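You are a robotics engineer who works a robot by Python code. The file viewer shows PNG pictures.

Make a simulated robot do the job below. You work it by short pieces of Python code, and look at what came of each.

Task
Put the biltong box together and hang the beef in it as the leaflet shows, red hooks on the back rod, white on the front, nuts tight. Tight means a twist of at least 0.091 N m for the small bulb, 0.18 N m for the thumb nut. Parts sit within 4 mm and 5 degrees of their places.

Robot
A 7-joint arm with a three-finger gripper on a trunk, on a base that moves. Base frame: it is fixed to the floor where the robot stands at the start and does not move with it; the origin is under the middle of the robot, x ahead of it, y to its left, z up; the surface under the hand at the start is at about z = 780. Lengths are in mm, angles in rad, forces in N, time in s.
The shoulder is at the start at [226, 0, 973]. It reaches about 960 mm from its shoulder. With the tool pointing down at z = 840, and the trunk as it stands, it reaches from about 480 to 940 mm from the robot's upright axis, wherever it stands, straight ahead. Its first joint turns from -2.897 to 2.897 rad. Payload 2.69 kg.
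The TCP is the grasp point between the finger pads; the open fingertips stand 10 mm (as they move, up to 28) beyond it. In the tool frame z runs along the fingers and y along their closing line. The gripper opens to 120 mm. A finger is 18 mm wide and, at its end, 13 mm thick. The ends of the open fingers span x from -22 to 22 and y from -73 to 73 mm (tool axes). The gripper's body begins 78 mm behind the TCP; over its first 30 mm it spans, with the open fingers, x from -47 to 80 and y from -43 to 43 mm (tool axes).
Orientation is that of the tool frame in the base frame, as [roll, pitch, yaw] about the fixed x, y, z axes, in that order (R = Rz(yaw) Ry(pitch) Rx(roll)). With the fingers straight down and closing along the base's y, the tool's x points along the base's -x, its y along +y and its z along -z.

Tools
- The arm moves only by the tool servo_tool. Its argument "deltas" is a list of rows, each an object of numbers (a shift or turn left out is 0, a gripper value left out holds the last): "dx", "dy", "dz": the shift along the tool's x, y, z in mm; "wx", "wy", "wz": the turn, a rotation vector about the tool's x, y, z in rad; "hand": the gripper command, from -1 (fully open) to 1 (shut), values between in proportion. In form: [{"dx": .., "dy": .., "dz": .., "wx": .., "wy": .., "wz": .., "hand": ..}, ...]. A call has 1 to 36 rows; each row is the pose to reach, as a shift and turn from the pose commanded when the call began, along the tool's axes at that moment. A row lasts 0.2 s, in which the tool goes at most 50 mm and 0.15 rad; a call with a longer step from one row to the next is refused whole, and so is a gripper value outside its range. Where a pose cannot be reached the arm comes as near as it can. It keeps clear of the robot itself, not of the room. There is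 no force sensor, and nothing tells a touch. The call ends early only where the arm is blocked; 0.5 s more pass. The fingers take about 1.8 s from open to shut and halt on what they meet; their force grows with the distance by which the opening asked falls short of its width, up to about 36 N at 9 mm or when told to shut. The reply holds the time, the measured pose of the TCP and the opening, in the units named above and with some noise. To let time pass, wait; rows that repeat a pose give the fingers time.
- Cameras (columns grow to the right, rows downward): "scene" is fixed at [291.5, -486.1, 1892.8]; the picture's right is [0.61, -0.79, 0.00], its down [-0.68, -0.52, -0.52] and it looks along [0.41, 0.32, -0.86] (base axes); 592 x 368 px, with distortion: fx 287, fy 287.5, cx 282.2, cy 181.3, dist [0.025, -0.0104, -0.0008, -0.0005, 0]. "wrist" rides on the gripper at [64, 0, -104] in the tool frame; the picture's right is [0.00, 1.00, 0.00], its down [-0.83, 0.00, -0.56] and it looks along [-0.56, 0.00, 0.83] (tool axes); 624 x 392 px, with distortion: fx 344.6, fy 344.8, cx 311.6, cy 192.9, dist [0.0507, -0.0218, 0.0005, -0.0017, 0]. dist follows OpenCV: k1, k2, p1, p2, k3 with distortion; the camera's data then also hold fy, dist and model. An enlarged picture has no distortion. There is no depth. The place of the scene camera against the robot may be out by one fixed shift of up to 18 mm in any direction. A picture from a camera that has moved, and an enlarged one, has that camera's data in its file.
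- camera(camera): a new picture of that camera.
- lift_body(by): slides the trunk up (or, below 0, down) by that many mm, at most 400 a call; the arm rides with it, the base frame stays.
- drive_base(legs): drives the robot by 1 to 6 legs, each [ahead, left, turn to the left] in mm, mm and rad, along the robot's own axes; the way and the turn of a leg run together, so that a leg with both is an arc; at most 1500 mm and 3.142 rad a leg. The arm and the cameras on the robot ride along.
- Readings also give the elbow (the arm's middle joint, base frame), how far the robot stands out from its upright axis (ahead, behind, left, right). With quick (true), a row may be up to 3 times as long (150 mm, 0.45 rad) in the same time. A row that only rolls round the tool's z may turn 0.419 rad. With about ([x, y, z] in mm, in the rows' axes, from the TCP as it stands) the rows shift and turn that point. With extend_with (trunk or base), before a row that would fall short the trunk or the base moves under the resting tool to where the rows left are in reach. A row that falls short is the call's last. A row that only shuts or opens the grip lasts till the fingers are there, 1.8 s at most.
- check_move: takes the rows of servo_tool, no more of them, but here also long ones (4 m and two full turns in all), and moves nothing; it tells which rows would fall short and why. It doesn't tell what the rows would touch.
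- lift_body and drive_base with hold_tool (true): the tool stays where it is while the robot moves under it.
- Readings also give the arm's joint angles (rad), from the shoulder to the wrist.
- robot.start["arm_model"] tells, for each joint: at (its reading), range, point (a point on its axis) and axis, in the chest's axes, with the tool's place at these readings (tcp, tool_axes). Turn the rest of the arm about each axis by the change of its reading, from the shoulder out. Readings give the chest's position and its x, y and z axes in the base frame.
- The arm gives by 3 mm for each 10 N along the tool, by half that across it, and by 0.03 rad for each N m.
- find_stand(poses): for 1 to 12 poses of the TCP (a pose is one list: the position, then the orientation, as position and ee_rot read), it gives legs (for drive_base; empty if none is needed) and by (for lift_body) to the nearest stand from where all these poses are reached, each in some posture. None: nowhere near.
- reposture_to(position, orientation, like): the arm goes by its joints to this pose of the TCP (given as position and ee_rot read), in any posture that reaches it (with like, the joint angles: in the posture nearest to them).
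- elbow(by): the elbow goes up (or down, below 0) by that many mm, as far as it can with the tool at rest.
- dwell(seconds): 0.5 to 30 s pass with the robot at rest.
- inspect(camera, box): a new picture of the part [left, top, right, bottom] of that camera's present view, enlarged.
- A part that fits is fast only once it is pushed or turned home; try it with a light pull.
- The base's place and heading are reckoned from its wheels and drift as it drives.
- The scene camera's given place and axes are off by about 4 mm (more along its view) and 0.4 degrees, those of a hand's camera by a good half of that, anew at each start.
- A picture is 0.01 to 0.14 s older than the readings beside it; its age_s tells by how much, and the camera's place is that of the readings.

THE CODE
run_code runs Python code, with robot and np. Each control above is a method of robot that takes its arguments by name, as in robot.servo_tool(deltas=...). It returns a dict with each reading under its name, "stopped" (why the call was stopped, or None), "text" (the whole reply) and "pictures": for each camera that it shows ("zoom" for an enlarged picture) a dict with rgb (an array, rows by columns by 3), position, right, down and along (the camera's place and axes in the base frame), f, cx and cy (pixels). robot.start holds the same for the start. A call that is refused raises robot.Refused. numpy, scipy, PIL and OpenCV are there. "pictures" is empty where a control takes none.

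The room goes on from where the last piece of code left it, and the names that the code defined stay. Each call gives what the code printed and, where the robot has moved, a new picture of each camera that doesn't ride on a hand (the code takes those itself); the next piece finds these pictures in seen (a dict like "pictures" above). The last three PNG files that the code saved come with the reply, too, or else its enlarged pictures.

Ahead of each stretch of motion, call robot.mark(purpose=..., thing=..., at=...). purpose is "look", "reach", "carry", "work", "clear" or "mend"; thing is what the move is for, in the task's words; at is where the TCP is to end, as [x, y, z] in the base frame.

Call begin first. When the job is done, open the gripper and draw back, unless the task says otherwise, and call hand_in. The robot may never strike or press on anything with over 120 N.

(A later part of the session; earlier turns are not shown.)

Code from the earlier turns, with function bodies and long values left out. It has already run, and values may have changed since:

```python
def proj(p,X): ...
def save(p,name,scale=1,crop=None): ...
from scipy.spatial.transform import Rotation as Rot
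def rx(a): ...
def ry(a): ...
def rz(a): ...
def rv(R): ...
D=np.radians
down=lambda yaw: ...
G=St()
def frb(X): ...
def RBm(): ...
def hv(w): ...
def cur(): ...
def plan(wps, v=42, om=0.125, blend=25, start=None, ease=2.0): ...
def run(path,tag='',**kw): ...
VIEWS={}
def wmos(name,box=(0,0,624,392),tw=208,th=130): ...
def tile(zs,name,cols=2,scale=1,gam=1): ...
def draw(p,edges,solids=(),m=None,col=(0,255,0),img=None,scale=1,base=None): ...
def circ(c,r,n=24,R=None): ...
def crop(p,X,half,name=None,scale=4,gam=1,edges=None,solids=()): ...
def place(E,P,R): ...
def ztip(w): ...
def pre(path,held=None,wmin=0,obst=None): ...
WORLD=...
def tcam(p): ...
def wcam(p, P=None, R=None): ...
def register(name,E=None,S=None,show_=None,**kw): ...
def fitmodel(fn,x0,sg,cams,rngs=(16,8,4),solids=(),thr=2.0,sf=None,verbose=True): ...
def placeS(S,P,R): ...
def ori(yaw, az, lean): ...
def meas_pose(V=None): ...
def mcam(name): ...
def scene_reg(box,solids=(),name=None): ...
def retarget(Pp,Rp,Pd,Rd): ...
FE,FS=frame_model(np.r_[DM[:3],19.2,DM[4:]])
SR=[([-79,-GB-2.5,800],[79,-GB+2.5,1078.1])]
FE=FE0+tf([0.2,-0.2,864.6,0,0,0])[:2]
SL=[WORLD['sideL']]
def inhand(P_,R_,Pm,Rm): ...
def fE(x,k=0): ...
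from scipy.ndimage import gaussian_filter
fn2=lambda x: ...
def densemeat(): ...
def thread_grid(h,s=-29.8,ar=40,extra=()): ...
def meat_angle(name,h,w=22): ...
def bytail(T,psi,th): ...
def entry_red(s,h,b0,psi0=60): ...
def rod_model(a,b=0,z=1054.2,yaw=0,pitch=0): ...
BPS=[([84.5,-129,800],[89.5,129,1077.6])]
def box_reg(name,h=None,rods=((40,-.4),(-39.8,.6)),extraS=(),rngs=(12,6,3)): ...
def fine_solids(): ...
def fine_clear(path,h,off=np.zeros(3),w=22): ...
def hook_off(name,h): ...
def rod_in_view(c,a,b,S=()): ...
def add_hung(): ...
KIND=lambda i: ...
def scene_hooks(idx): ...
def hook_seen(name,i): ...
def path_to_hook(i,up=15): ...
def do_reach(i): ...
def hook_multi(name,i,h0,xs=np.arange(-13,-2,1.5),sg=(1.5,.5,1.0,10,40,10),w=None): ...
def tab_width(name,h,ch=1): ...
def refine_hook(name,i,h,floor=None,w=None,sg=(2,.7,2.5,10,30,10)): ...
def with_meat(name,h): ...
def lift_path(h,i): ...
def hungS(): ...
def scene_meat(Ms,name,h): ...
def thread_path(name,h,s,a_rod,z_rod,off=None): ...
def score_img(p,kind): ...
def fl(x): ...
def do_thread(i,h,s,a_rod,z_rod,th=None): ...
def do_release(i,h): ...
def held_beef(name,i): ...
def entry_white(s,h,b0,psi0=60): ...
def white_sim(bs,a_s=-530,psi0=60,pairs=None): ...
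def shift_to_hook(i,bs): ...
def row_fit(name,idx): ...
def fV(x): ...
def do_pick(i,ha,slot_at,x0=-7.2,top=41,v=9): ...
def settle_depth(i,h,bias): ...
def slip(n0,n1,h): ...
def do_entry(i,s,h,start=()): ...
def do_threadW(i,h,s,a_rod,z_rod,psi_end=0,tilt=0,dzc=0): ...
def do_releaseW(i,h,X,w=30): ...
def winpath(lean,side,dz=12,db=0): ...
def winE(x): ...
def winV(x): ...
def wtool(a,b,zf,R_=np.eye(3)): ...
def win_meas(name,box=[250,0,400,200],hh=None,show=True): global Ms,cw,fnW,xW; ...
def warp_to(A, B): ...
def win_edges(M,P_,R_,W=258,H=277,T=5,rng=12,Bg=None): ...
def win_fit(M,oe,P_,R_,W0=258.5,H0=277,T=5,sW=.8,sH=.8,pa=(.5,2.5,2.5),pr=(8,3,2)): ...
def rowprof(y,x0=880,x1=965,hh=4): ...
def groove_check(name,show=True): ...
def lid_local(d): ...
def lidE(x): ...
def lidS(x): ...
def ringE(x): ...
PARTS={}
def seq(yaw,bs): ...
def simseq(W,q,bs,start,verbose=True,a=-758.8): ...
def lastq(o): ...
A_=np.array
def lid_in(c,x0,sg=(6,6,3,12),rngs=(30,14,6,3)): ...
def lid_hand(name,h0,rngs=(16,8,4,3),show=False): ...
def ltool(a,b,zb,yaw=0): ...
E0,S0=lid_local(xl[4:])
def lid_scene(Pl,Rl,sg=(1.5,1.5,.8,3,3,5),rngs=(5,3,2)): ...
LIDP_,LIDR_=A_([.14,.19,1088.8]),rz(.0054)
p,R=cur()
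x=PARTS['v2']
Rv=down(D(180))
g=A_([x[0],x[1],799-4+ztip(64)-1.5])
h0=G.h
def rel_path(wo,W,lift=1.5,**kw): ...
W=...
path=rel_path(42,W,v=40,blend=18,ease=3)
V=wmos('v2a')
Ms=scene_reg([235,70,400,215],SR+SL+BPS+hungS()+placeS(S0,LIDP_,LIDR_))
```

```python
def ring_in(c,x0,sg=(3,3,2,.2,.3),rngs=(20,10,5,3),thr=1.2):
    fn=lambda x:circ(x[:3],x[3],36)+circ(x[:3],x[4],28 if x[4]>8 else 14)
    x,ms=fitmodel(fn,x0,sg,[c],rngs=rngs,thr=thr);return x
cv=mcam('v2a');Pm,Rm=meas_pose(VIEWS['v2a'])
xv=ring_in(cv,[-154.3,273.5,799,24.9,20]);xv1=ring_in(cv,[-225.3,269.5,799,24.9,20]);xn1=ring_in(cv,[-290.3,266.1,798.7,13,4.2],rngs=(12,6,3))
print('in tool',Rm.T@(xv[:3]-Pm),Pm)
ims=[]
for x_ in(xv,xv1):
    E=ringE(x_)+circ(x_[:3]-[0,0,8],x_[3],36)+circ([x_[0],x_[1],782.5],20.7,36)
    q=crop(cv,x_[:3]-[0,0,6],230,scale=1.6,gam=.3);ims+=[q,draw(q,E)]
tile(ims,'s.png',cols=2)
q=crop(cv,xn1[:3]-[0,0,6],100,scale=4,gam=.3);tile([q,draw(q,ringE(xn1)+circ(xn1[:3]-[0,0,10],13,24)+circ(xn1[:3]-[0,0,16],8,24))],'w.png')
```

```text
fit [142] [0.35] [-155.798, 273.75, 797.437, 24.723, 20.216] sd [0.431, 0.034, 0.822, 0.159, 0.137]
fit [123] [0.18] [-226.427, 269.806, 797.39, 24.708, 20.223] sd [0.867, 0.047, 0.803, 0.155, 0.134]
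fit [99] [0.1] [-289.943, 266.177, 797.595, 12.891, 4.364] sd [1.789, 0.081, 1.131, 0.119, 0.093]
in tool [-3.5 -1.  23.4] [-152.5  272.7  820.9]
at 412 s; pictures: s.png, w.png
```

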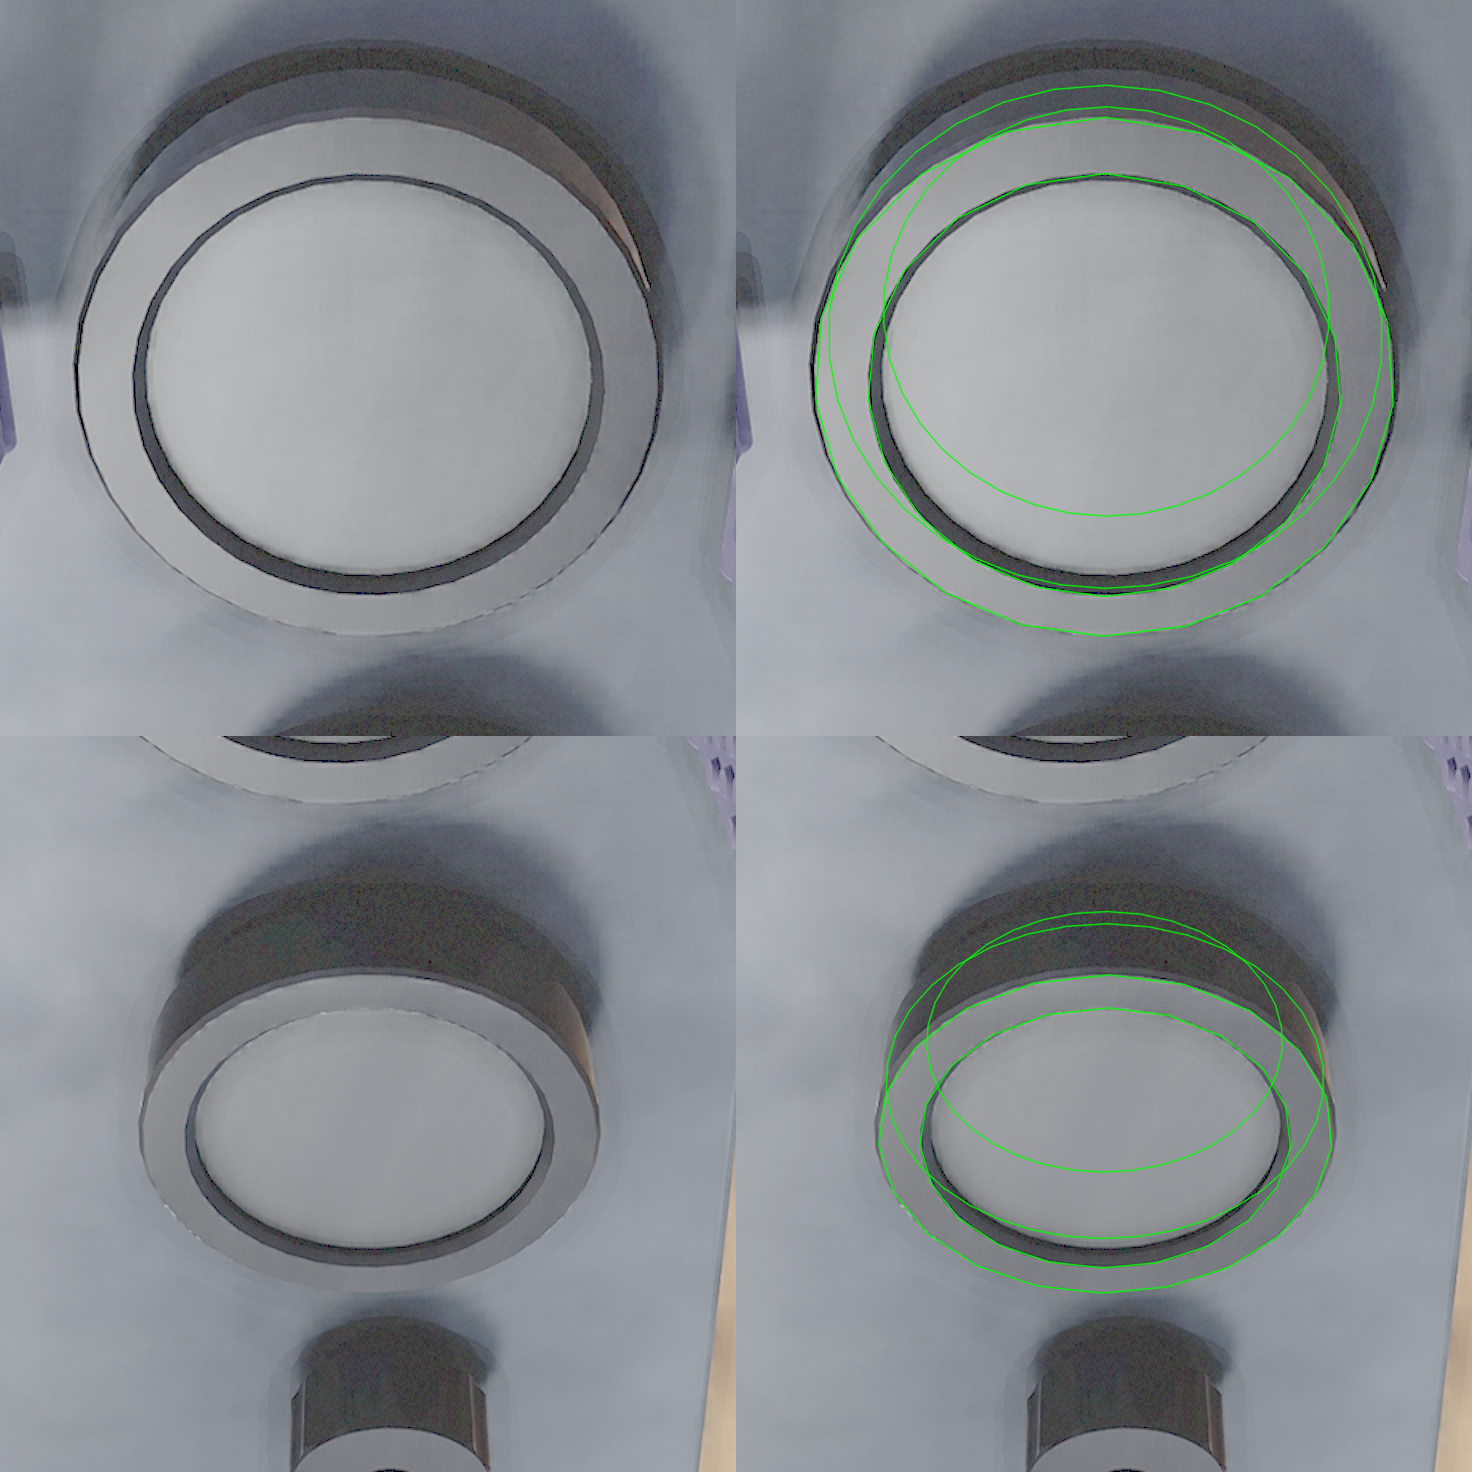

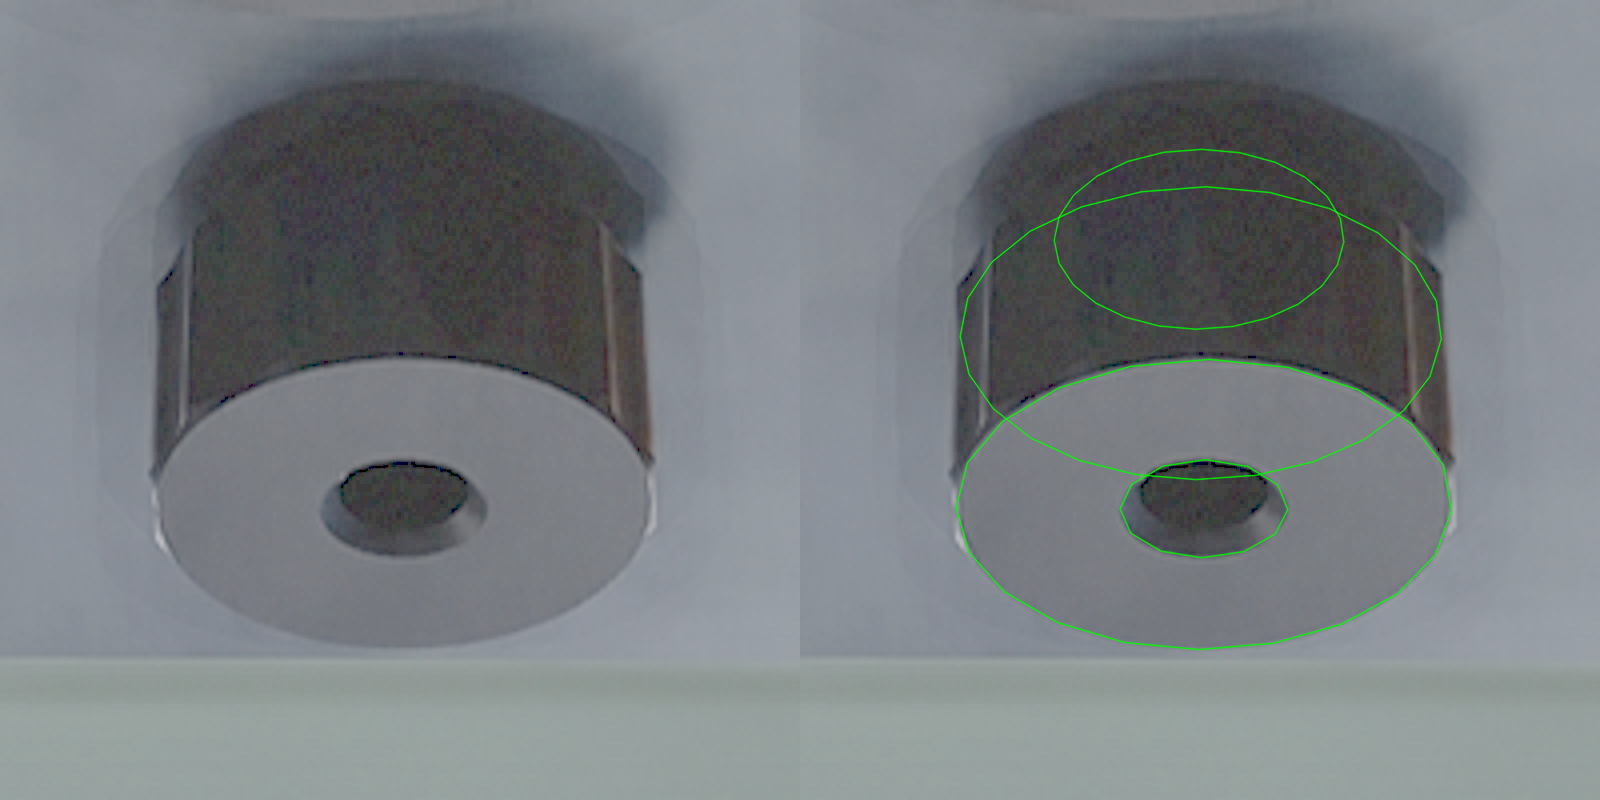

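```python
p,R=cur();d=Rm.T@(xv[:3]-Pm);g2=p+R@[d[0]+.3,d[1],4.0];R2=ry(.003)@R
path=plan([(g2,R2,58)],v=6)+[(g2,R2,1.0)];assert run(path,'grasp');V=wmos('v2b')
def vent_hand(name,z0=19):
    ct=tcam(VIEWS[name]);fn=lambda x:place(circ([0,0,0],24.62,36)+circ([0,0,0],20.13,28),x[:3],rx(x[3]/1000)@ry(x[4]/1000))
    x,ms=fitmodel(fn,[0,0,z0,0,0],[3,3,3,20,20],[ct],rngs=(24,12,5,3),thr=1.2);return x
xh=vent_hand('v2b');save(crop(tcam(V),[0,0,20],330,scale=1.4,gam=.45),'w.png')
```

```text
grasp t=413.5 tcp(box) [-156.7  275.   816.5] err [0.8 0.5 1.8] rerr(mrad) [ 1.6 -2.   1.3] w=49.4 q=[-1.61, 1.65, 1.58, 1.89, 1.5, 1.54, -0.29] E [-512.  341. 1062.] chestz 1036 stop=None
fit [153] [0.29] [-0.002, -0.061, 18.375, -8.153, 5.147] sd [0.094, 0.031, 0.204, 4.673, 4.972]
at 414 s; pictures: scene, w.png
```

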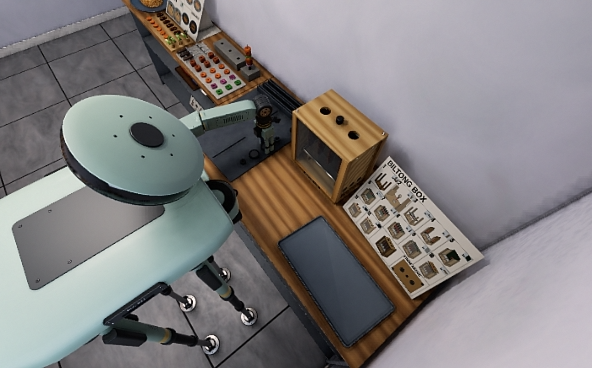

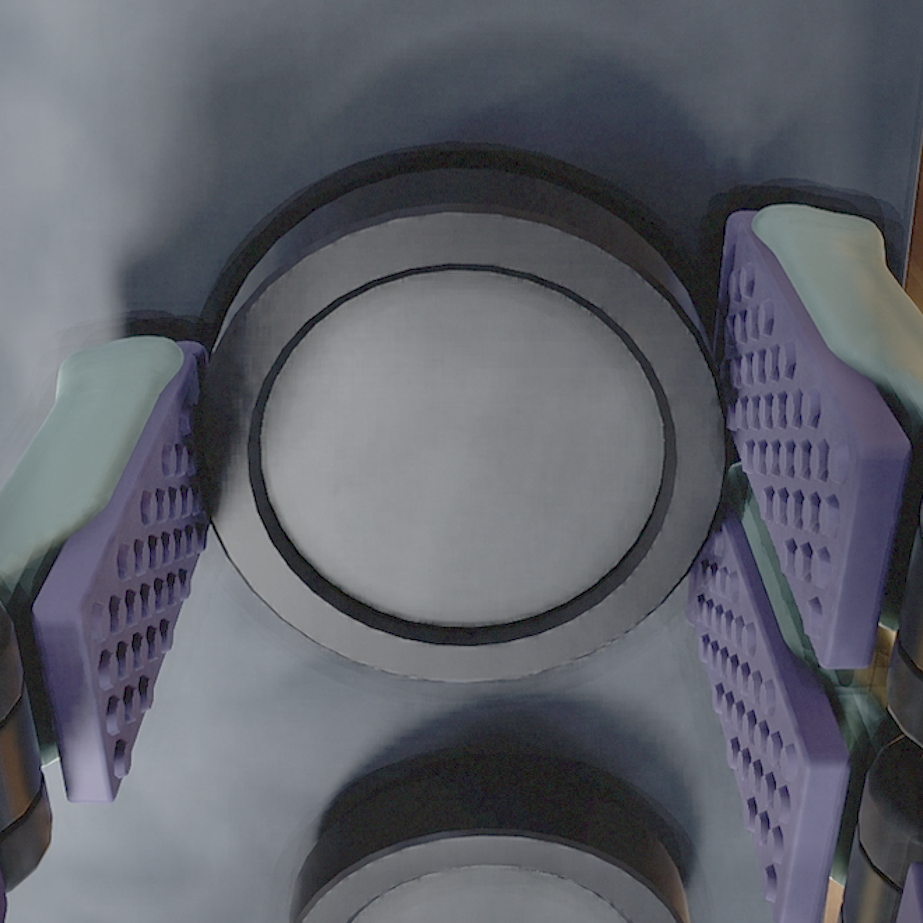

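```python
LIDP_,LIDR_=A_([.05,.05,1088.7]),rz(.003);WORLD.pop('v2')
VENTP=np.array([[r_*np.cos(t),r_*np.sin(t),z_] for r_,z_ in((25,18.4),(25,28.4),(20.7,34.6)) for t in np.linspace(0,6.28,16)])
def vent_carry(x,s,ztop):
    p,R=cur();H_=LIDP_+LIDR_@[0,s*75,0];hv_=H_+[0,0,ztop+16.2+8-2.5]
    W=[(p+[0,0,45],R),(A_([x[0]*.3-90,272,1030.]),ori(180,205,6)),(A_([-60,215,1163.]),ori(180,205,12))]
    W+=[(A_([-12,-35,1163.]),ori(180,205,2))] if s<0 else [(A_([-12,95,1158.]),ori(180,205,2))]
    W+=[(hv_,Rv)]
    path=plan(W,v=40,blend=18,ease=3);r=pre(path,held=VENTP,wmin=49);assert 'every row' in r['text']
    robot.mark(purpose='carry',thing='vent',at=frb(H_+[0,0,ztop+10]).tolist());assert run(path,'carry');return H_
def lid_reg(name,skip=None,rngs=(16,8,4,3),held=None,extraE=()):
    V=VIEWS[name];Pm,Rm=meas_pose(V);E=place(E0,LIDP_,LIDR_)+list(FE)+list(extraE);S=placeS(S0,LIDP_,LIDR_)+FS+SR+SL+BPS
    if held is not None: S=S+placeS(held,Pm,Rm)
    c=register(name,E=E,S=S,x0=np.r_[wcam(V,Pm,Rm)['position']-wcam(V)['position'],rv(Rm@(RBm().T@V['cR']).T)*1000],rngs=rngs,prior=(4,4,4,5,5,8));return c,E,S
H_=vent_carry(PARTS['v2'],-1,18.4);V=wmos('v2c');xh=vent_hand('v2c')
c,E,S=lid_reg('v2c',held=[([-22,-22,18],[22,22,34]),([-26,-12,18],[26,12,34])]);save(draw(c,E,S),'w.png',.8)
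Ms=scene_reg([270,50,400,215],SR+SL+BPS+hungS()+placeS(S0,LIDP_,LIDR_));tile([crop(Ms,H_+[0,0,15],70,scale=6,gam=.6)],'s.png',cols=1)
print('vent top',V['tP']+V['tR']@xh[:3],'hole',H_)
```

```text
sim: rows 21 maxerr 0.0 0.000 forearm axis clear 136 FL row 2 margins [1.25, 0.0, 1.0, 0.67, 1.38, 0.05, 2.26] q [-0.61, 2.12, 1.37, 1.21, 1.1, 1.92, -0.74] E [-266.  127. 1225.]
clear: ['held/table -0.9@0', 'held/lid 5.3@20', 'fing/lknob 5.8@18', 'fing/table 6.8@0', 'held/lknob 8.5@18', 'fing/lid 13.0@20', 'held/v1 18.3@0']
check: every row is in reach
carry t=418.0 tcp(box) [   0.9  -74.2 1130.5] err [0.6 0.7 1.7] rerr(mrad) [ 4.6 -4.   4.3] w=49.4 q=[-0.61, 2.12, 1.37, 1.22, 1.1, 1.92, -0.75] E [-267.  129. 1228.] chestz 1038 stop=None
fit [142] [0.31] [0.074, -0.082, 18.239, -4.289, 4.681] sd [0.104, 0.034, 0.226, 4.951, 5.246]
reg n=155 med=0.36 in=0.74 x=[ 2.  -0.2  3.8  3.4 -3.   4.8] sd=[0.2 0.3 0.1 1.4 0.9 1.7]
 true tool [   2.6  -75.1 1132.4] true-cmd [ 2.3 -0.2  3.6] [ 3.4 -3.   4.8] true-meas [ 1.7 -0.9  1.9] [-1.2  1.   0.4]
reg n=349 med=0.29 in=0.84 x=[ 0.2 -0.1 -0.  -0.1 -0.1  0.4] sd=[0.5 0.5 0.6 0.5 0.5 0.5]
 scene shift px [-0.2  0.1]
vent top [   2.7  -75.  1114.1] hole [   0.3  -74.9 1088.7]
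at 418 s; pictures: scene, w.png, s.png
```

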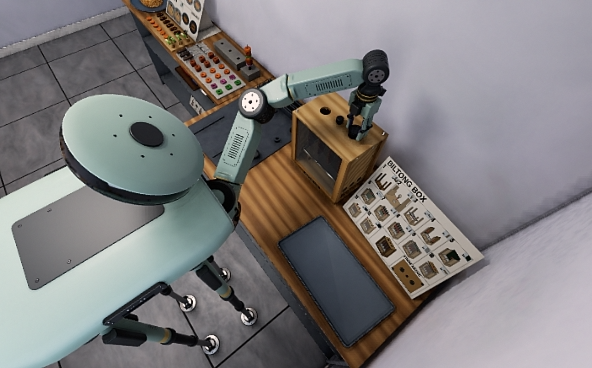

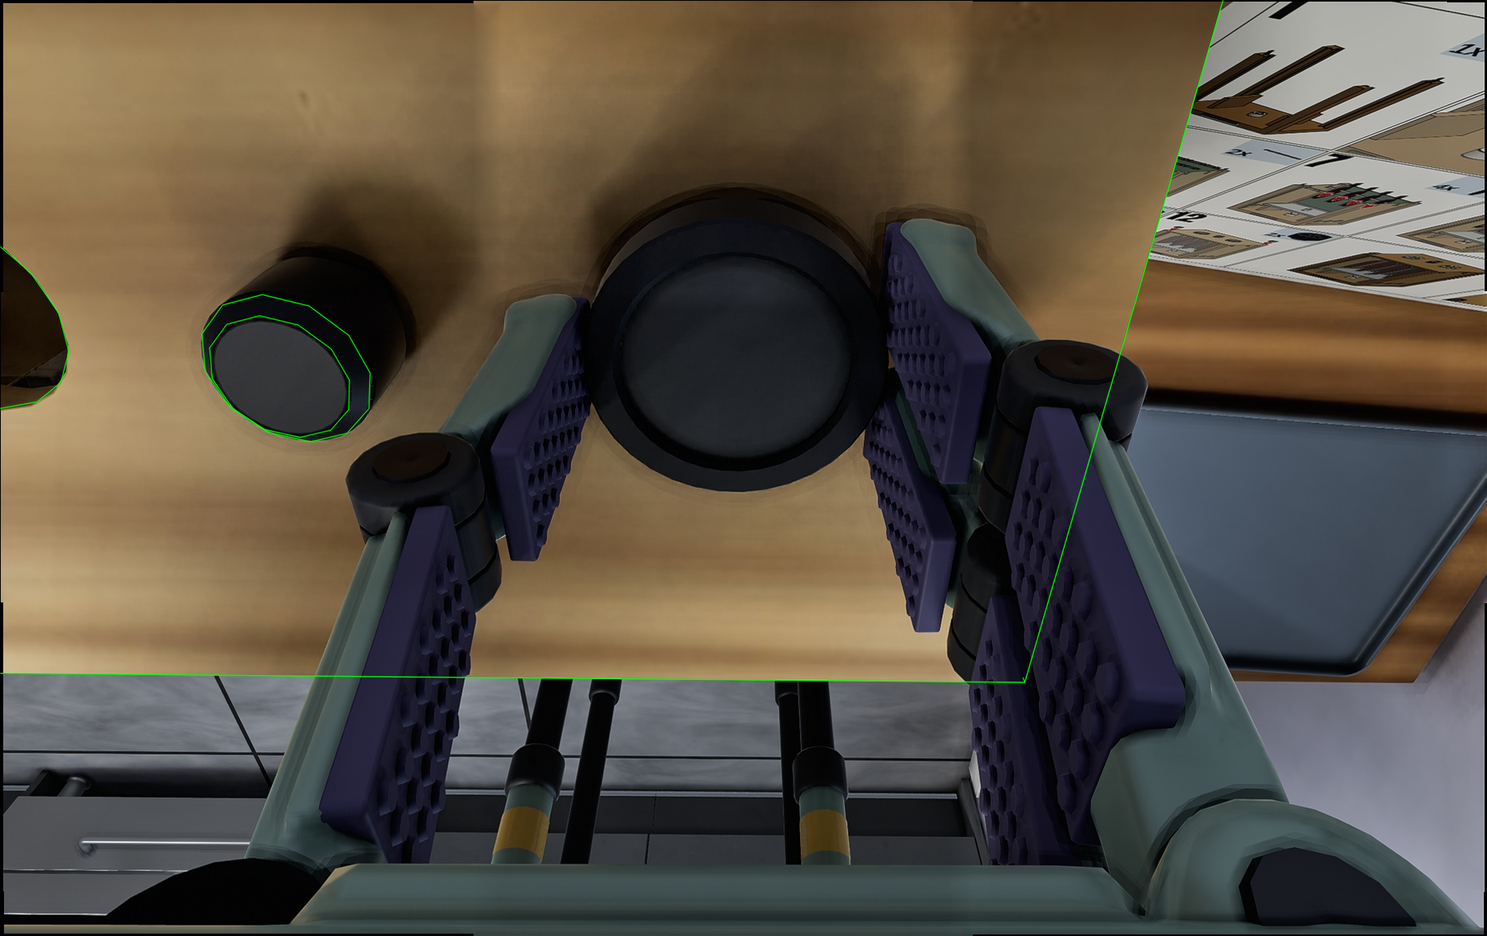

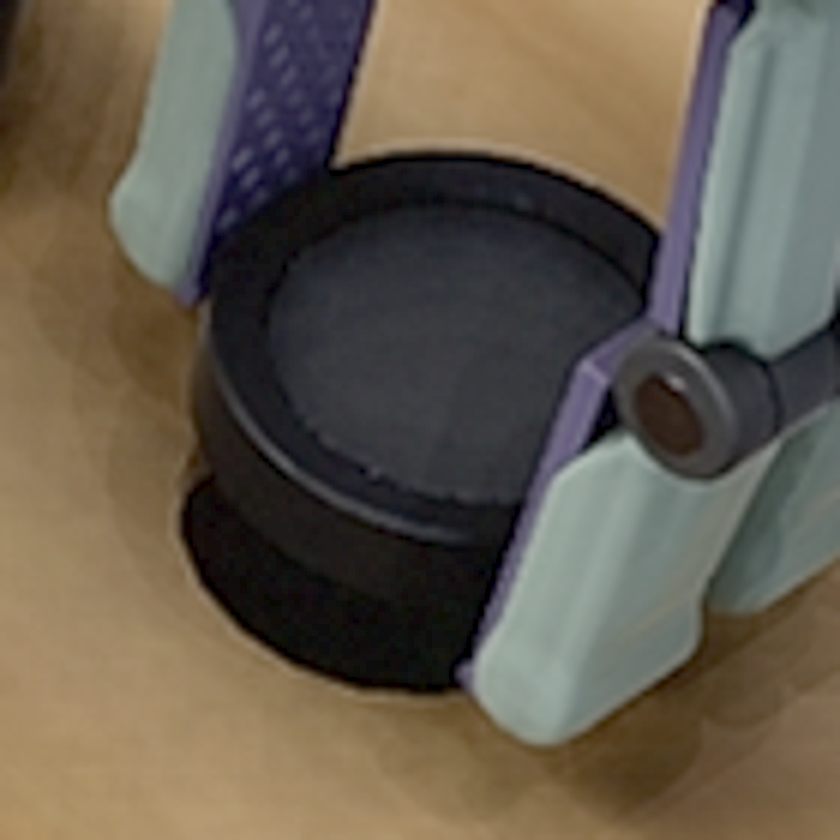

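```python
Pv=V['tP']+V['tR']@xh[:3]
def vent_scene(Pv,sz=.4,sxy=2):
    fn=lambda x:circ(x[:3],24.7,36)+circ(x[:3],20.1,28)
    Pm,Rm=meas_pose(V);S_=placeS([([-24,24,-60],[24,48,28]),([-11,-44,-60],[11,-24,28])],Pm,Rm) if G.w>45 and abs(Pm[2]-Pv[2])<40 else []
    x,ms=fitmodel(fn,Pv,[sxy,sxy,sz],[Ms],rngs=(3,2,2),solids=S_,thr=1.2);return x
xs=vent_scene(Pv)
x_=xs;q=crop(Ms,H_+[0,0,15],60,scale=8,gam=.4);tile([draw(q,circ(Pv,24.7,36)+circ(Pv,20.1,28)+circ(Pv-[0,0,10],25.1,36)+circ(H_,21.1,36))],'s.png',cols=1)
```

```text
fit [55] [0.55] [2.627, -74.777, 1114.155] sd [0.416, 0.371, 0.393]
at 418 s; pictures: s.png
```

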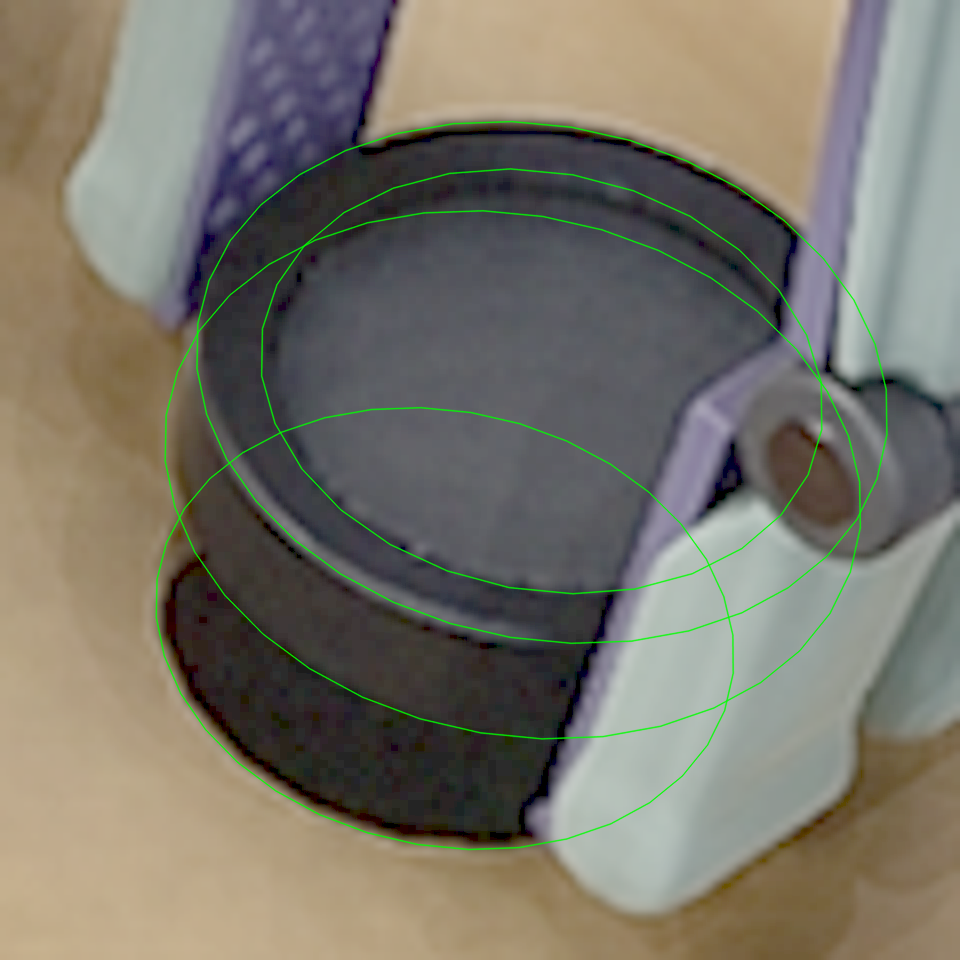

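```python
def vent_to(V,xh,H_,ztop,frac=.7):
    Pv=V['tP']+V['tR']@xh[:3];w=rv(V['tR']@Rv.T)*[1,1,0]*frac
    return retarget(Pv,Rot.from_rotvec(w).as_matrix(),A_([H_[0],H_[1],ztop]),np.eye(3))
def vent_state(name):
    global V,xh,Ms
    V=wmos(name);xh=vent_hand(name);c,E,S=lid_reg(name,held=[([-22,-22,18],[22,22,34]),([-26,-12,18],[26,12,34])],rngs=(12,6,3));Pv=V['tP']+V['tR']@xh[:3];print('vent top',np.round(Pv,2).tolist())
    Ms=scene_reg([270,50,400,215],SR+SL+BPS+hungS()+placeS(S0,LIDP_,LIDR_));tile([crop(Ms,H_+[0,0,8],56,scale=7,gam=.5),crop(c,Pv,260,scale=1.5,gam=.5)],'s.png');return Pv
path=plan([vent_to(V,xh,H_,1107),vent_to(V,xh,H_,1100.3)],v=3.5,blend=1,ease=1.5);assert run(path,'ease');Pv=vent_state('v2d')
```

```text
ease t=419.4 tcp(box) [  -1.5  -73.4 1117.9] err [0.6 1.5 2.9] rerr(mrad) [-1.2 -2.1  5.3] w=49.4 q=[-0.64, 2.1, 1.37, 1.26, 1.09, 1.89, -0.77] E [-266.  134. 1219.] chestz 1038 stop=None
fit [153] [0.33] [0.02, -0.071, 18.337, -3.516, 3.46] sd [0.095, 0.031, 0.21, 4.845, 4.986]
reg n=143 med=0.35 in=0.76 x=[ 1.9  0.7  3.8 -0.9 -2.   4.3] sd=[0.2 0.4 0.1 1.6 0.9 2. ]
 true tool [   0.   -74.6 1118.6] true-cmd [2.1 0.3 3.6] [-0.9 -2.   4.3] true-meas [ 1.5 -1.2  0.7] [ 0.3  0.1 -1.1]
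vent top [0.03, -74.57, 1100.25]
reg n=346 med=0.29 in=0.84 x=[ 0.2 -0.1 -0.  -0.1 -0.1  0.4] sd=[0.5 0.5 0.6 0.5 0.5 0.5]
 scene shift px [-0.2  0.1]
at 419 s; pictures: scene, s.png
```

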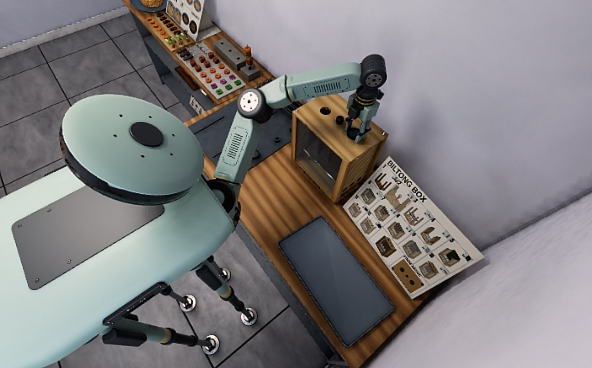

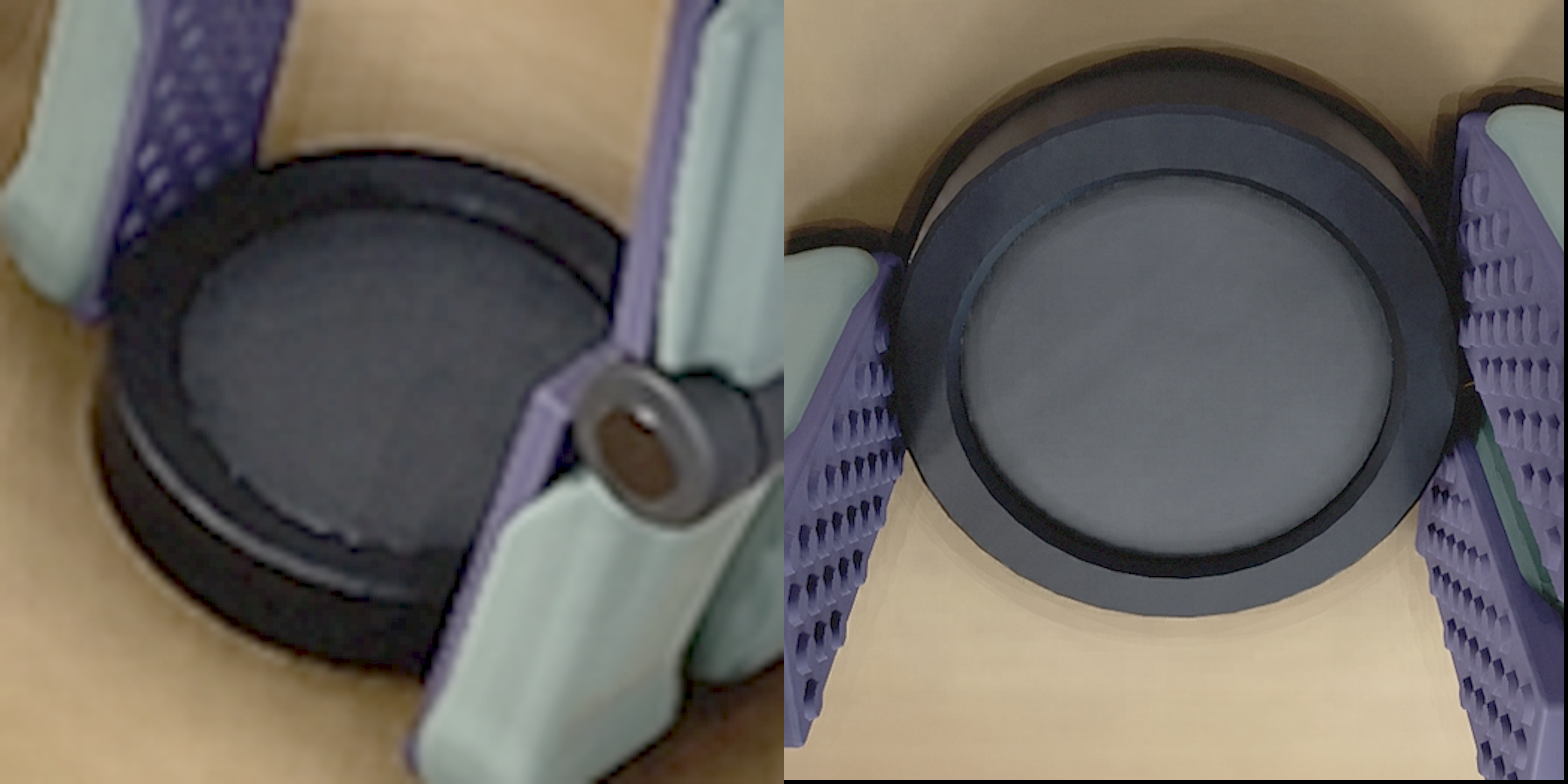

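```python
p,R=cur();pv0=p.copy();robot.mark(purpose='work',thing='vent',at=frb(p+[0,0,1]).tolist())
path=plan([(p+[.15,-.2,-7.6],R)],v=2.5,ease=1.5);assert run(path,'press');Pv=vent_state('v2e')
```

```text
press t=420.8 tcp(box) [  -1.6  -73.8 1117.8] err [ 0.3  1.3 10.4] rerr(mrad) [ 0.8 -7.1  4.3] w=49.4 q=[-0.64, 2.1, 1.37, 1.27, 1.1, 1.89, -0.77] E [-266.  134. 1219.] chestz 1037 stop=None
fit [153] [0.32] [0.029, -0.074, 18.321, -4.253, 3.65] sd [0.095, 0.031, 0.209, 4.855, 4.963]
reg n=143 med=0.45 in=0.71 x=[ 0.4  0.8  9.3  3.8  0.5 -0.4] sd=[0.2 0.5 0.2 2.1 1.  2.7]
 true tool [  -1.6  -73.9 1116.7] true-cmd [0.4 1.2 9.4] [ 3.8  0.5 -0.4] true-meas [ 0.  -0.1 -1.1] [ 3.   7.6 -4.7]
vent top [-1.61, -73.8, 1098.41]
reg n=348 med=0.29 in=0.84 x=[ 0.2 -0.1 -0.  -0.2 -0.1  0.4] sd=[0.5 0.5 0.6 0.5 0.5 0.5]
 scene shift px [-0.2  0.1]
at 421 s; pictures: scene, s.png
```

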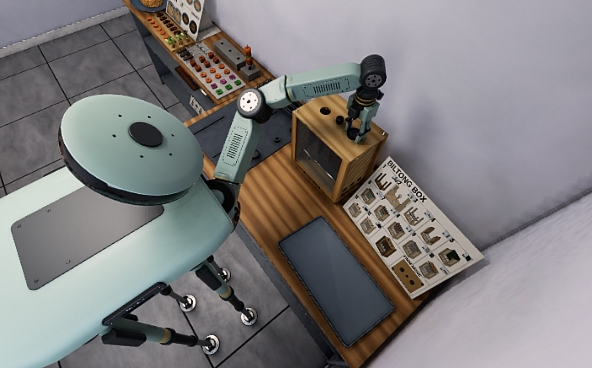

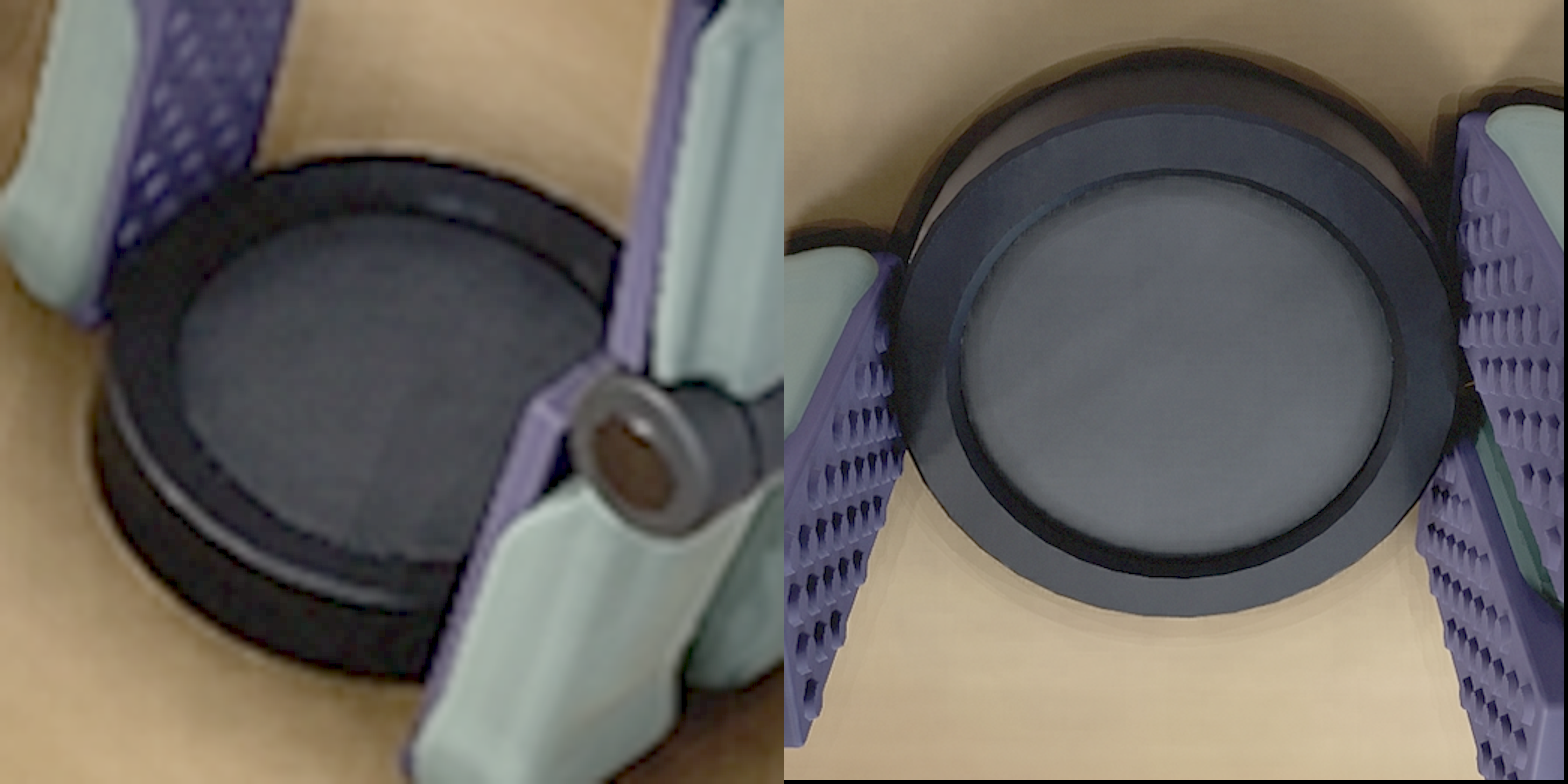

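```python
def lid_rel(name):
    ct=tcam(VIEWS[name]);Vv=VIEWS['v2d'];h0=inhand(LIDP_,LIDR_,Vv['tP'],Vv['tR']);pz=lambda x:(h0[0]+x[:3],Rot.from_rotvec(np.array(x[3:6])/1000).as_matrix()@h0[1])
    x,ms=fitmodel(lambda x:place(E0,*pz(x)),np.zeros(6),[2,2,3,3,3,5],[ct],rngs=(14,7,3),solids=[([-22,-22,18],[22,22,34]),([-26,-12,18],[26,12,34])],sf=lambda x:placeS(S0,*pz(x)));return x
p,R=cur();path=plan([(pv0+[0,0,1.0],R)],v=3,ease=1.5);assert run(path,'pull');Pv=vent_state('v2f')
for n in('v2d','v2e','v2f'): lid_rel(n)
Pf,Rf=lid_scene(LIDP_,LIDR_,sg=(.7,.7,2,15,15,4))
```

```text
pull t=422.0 tcp(box) [  -1.4  -74.6 1118.3] err [0.7 0.3 2.3] rerr(mrad) [-2.2 -4.1  4.3] w=49.4 q=[-0.63, 2.11, 1.37, 1.26, 1.09, 1.9, -0.77] E [-267.  136. 1223.] chestz 1040 stop=None
fit [152] [0.31] [0.032, -0.075, 18.308, -4.242, 3.861] sd [0.097, 0.032, 0.214, 4.827, 5.027]
reg n=137 med=0.43 in=0.72 x=[ 1.9 -0.2  2.5  0.4  1.8  0.2] sd=[0.2 0.4 0.2 1.9 1.  2.5]
 true tool [  -0.4  -75.1 1118.5] true-cmd [ 1.7 -0.2  2.6] [0.4 1.8 0.2] true-meas [ 1.  -0.4  0.3] [ 2.6  5.9 -4.1]
vent top [-0.46, -75.04, 1100.23]
reg n=341 med=0.28 in=0.85 x=[ 0.2 -0.1 -0.1 -0.2 -0.1  0.4] sd=[0.5 0.5 0.6 0.5 0.5 0.5]
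 scene shift px [-0.2 -0. ]
fit [144] [0.37] [0.018, 0.01, -0.013, 0.367, -0.059, 0.484] sd [0.069, 0.049, 0.079, 1.166, 0.651, 1.449]
fit [149] [0.44] [0.376, -0.308, -0.118, 0.383, -3.634, 1.4] sd [0.087, 0.052, 0.103, 1.587, 0.69, 1.972]
fit [138] [0.34] [-0.254, -1.077, 0.784, 2.179, 0.605, 0.237] sd [0.08, 0.052, 0.099, 1.632, 0.672, 2.005]
fit [239] [0.33] [-0.048, 0.019, 0.113, -0.901, -0.832, -0.237] sd [0.43, 0.307, 0.57, 1.799, 2.285, 1.417]
lid [0.0, 0.07, 1088.81] [-0.9, -0.8, 2.8] holes-studs [[-0.37, -0.18, -19.78], [0.39, 0.3, -19.39]]
at 422 s; pictures: scene, s.png
```

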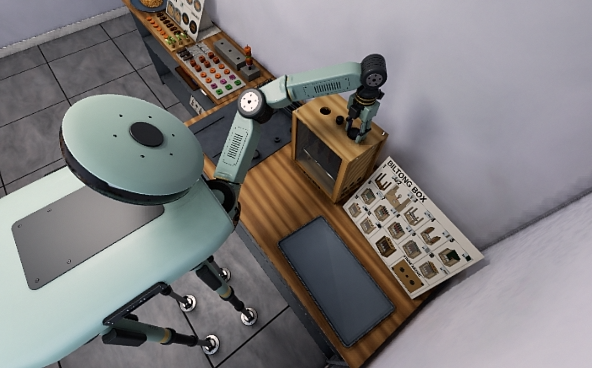

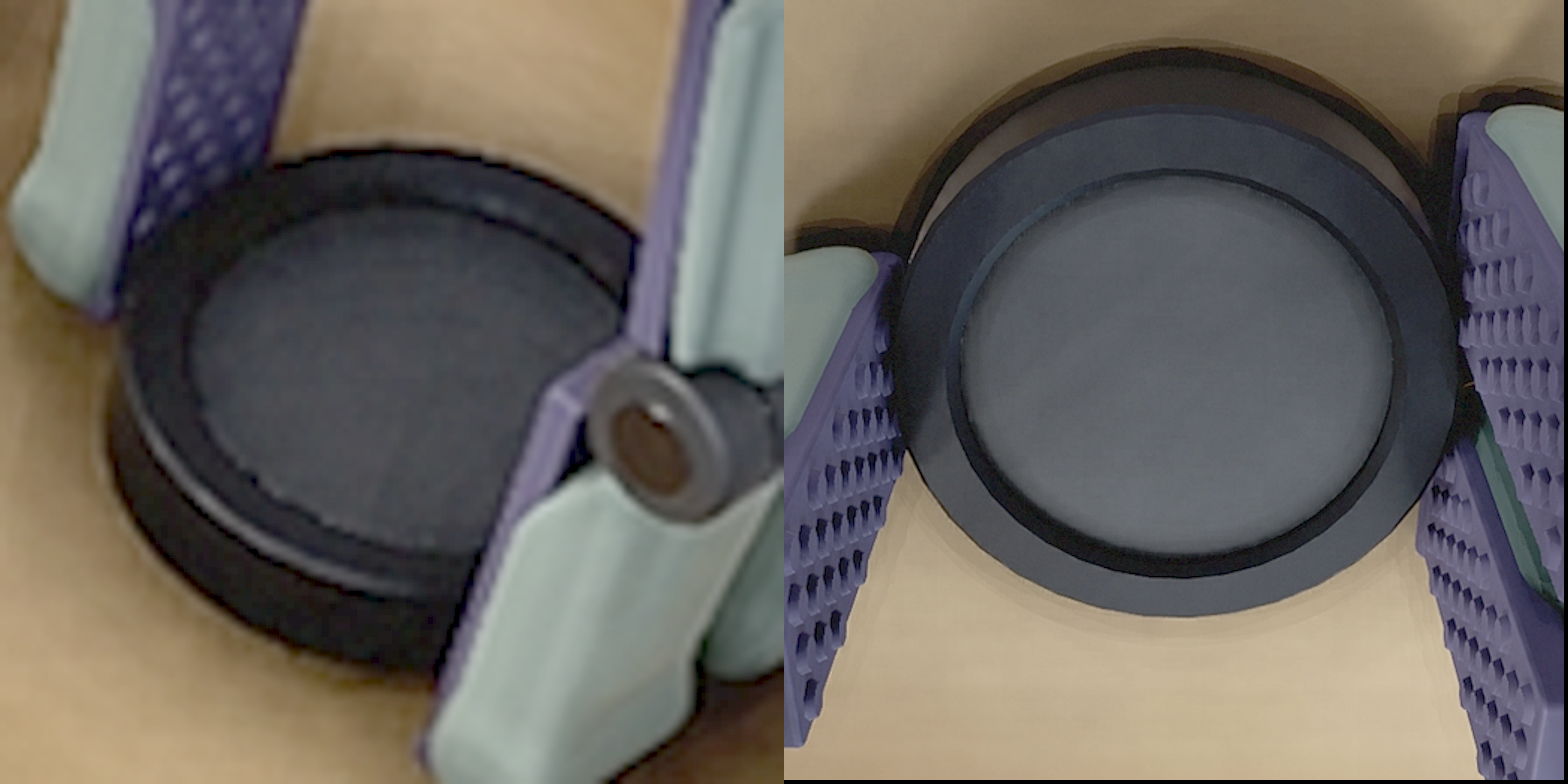

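```python
def ringpx(c,C,r,ang): return proj(c,[A_(C)+[r*np.cos(a),r*np.sin(a),0] for a in ang])
def enh(q,lo=0,hi=60):
    q=dict(q);im=gaussian_filter(q['rgb'].astype(np.float32),(1.5,1.5,0));q['rgb']=np.clip((im-lo)/(hi-lo)*255,0,255).astype(np.uint8);return q
ims=[]
for x_,off in((xv,[20,0,-6]),(xv1,[16,-16,-6]),(xv1,[16,16,-6])):
    q=enh(crop(cv,x_[:3]+off,75,scale=3.4),5,55);E=sum([circ(x_[:3]-[0,0,t],25.2,48) for t in(.5,10,12)],[]);ims+=[q]
for x_,off in((xv,[20,0,-6]),(xv1,[16,-16,-6]),(xv1,[16,16,-6])):
    q=enh(crop(cv,x_[:3]+off,75,scale=3.4),5,55);E=sum([circ(x_[:3]-[0,0,t],25.2,48) for t in(.5,10,12)],[]);ims+=[draw(q,E)]
tile(ims,'s.png',cols=3)
tile([enh(crop(tcam(VIEWS[n]),[25,0,25],75,scale=3.4),0,70) for n in('v2c','v2d','v2e')]+[enh(crop(tcam(VIEWS[n]),[18,-18,25],75,scale=3.4),0,70) for n in('v2c','v2d','v2e')],'w.png',cols=3)
```

```text
at 422 s; pictures: s.png, w.png
```

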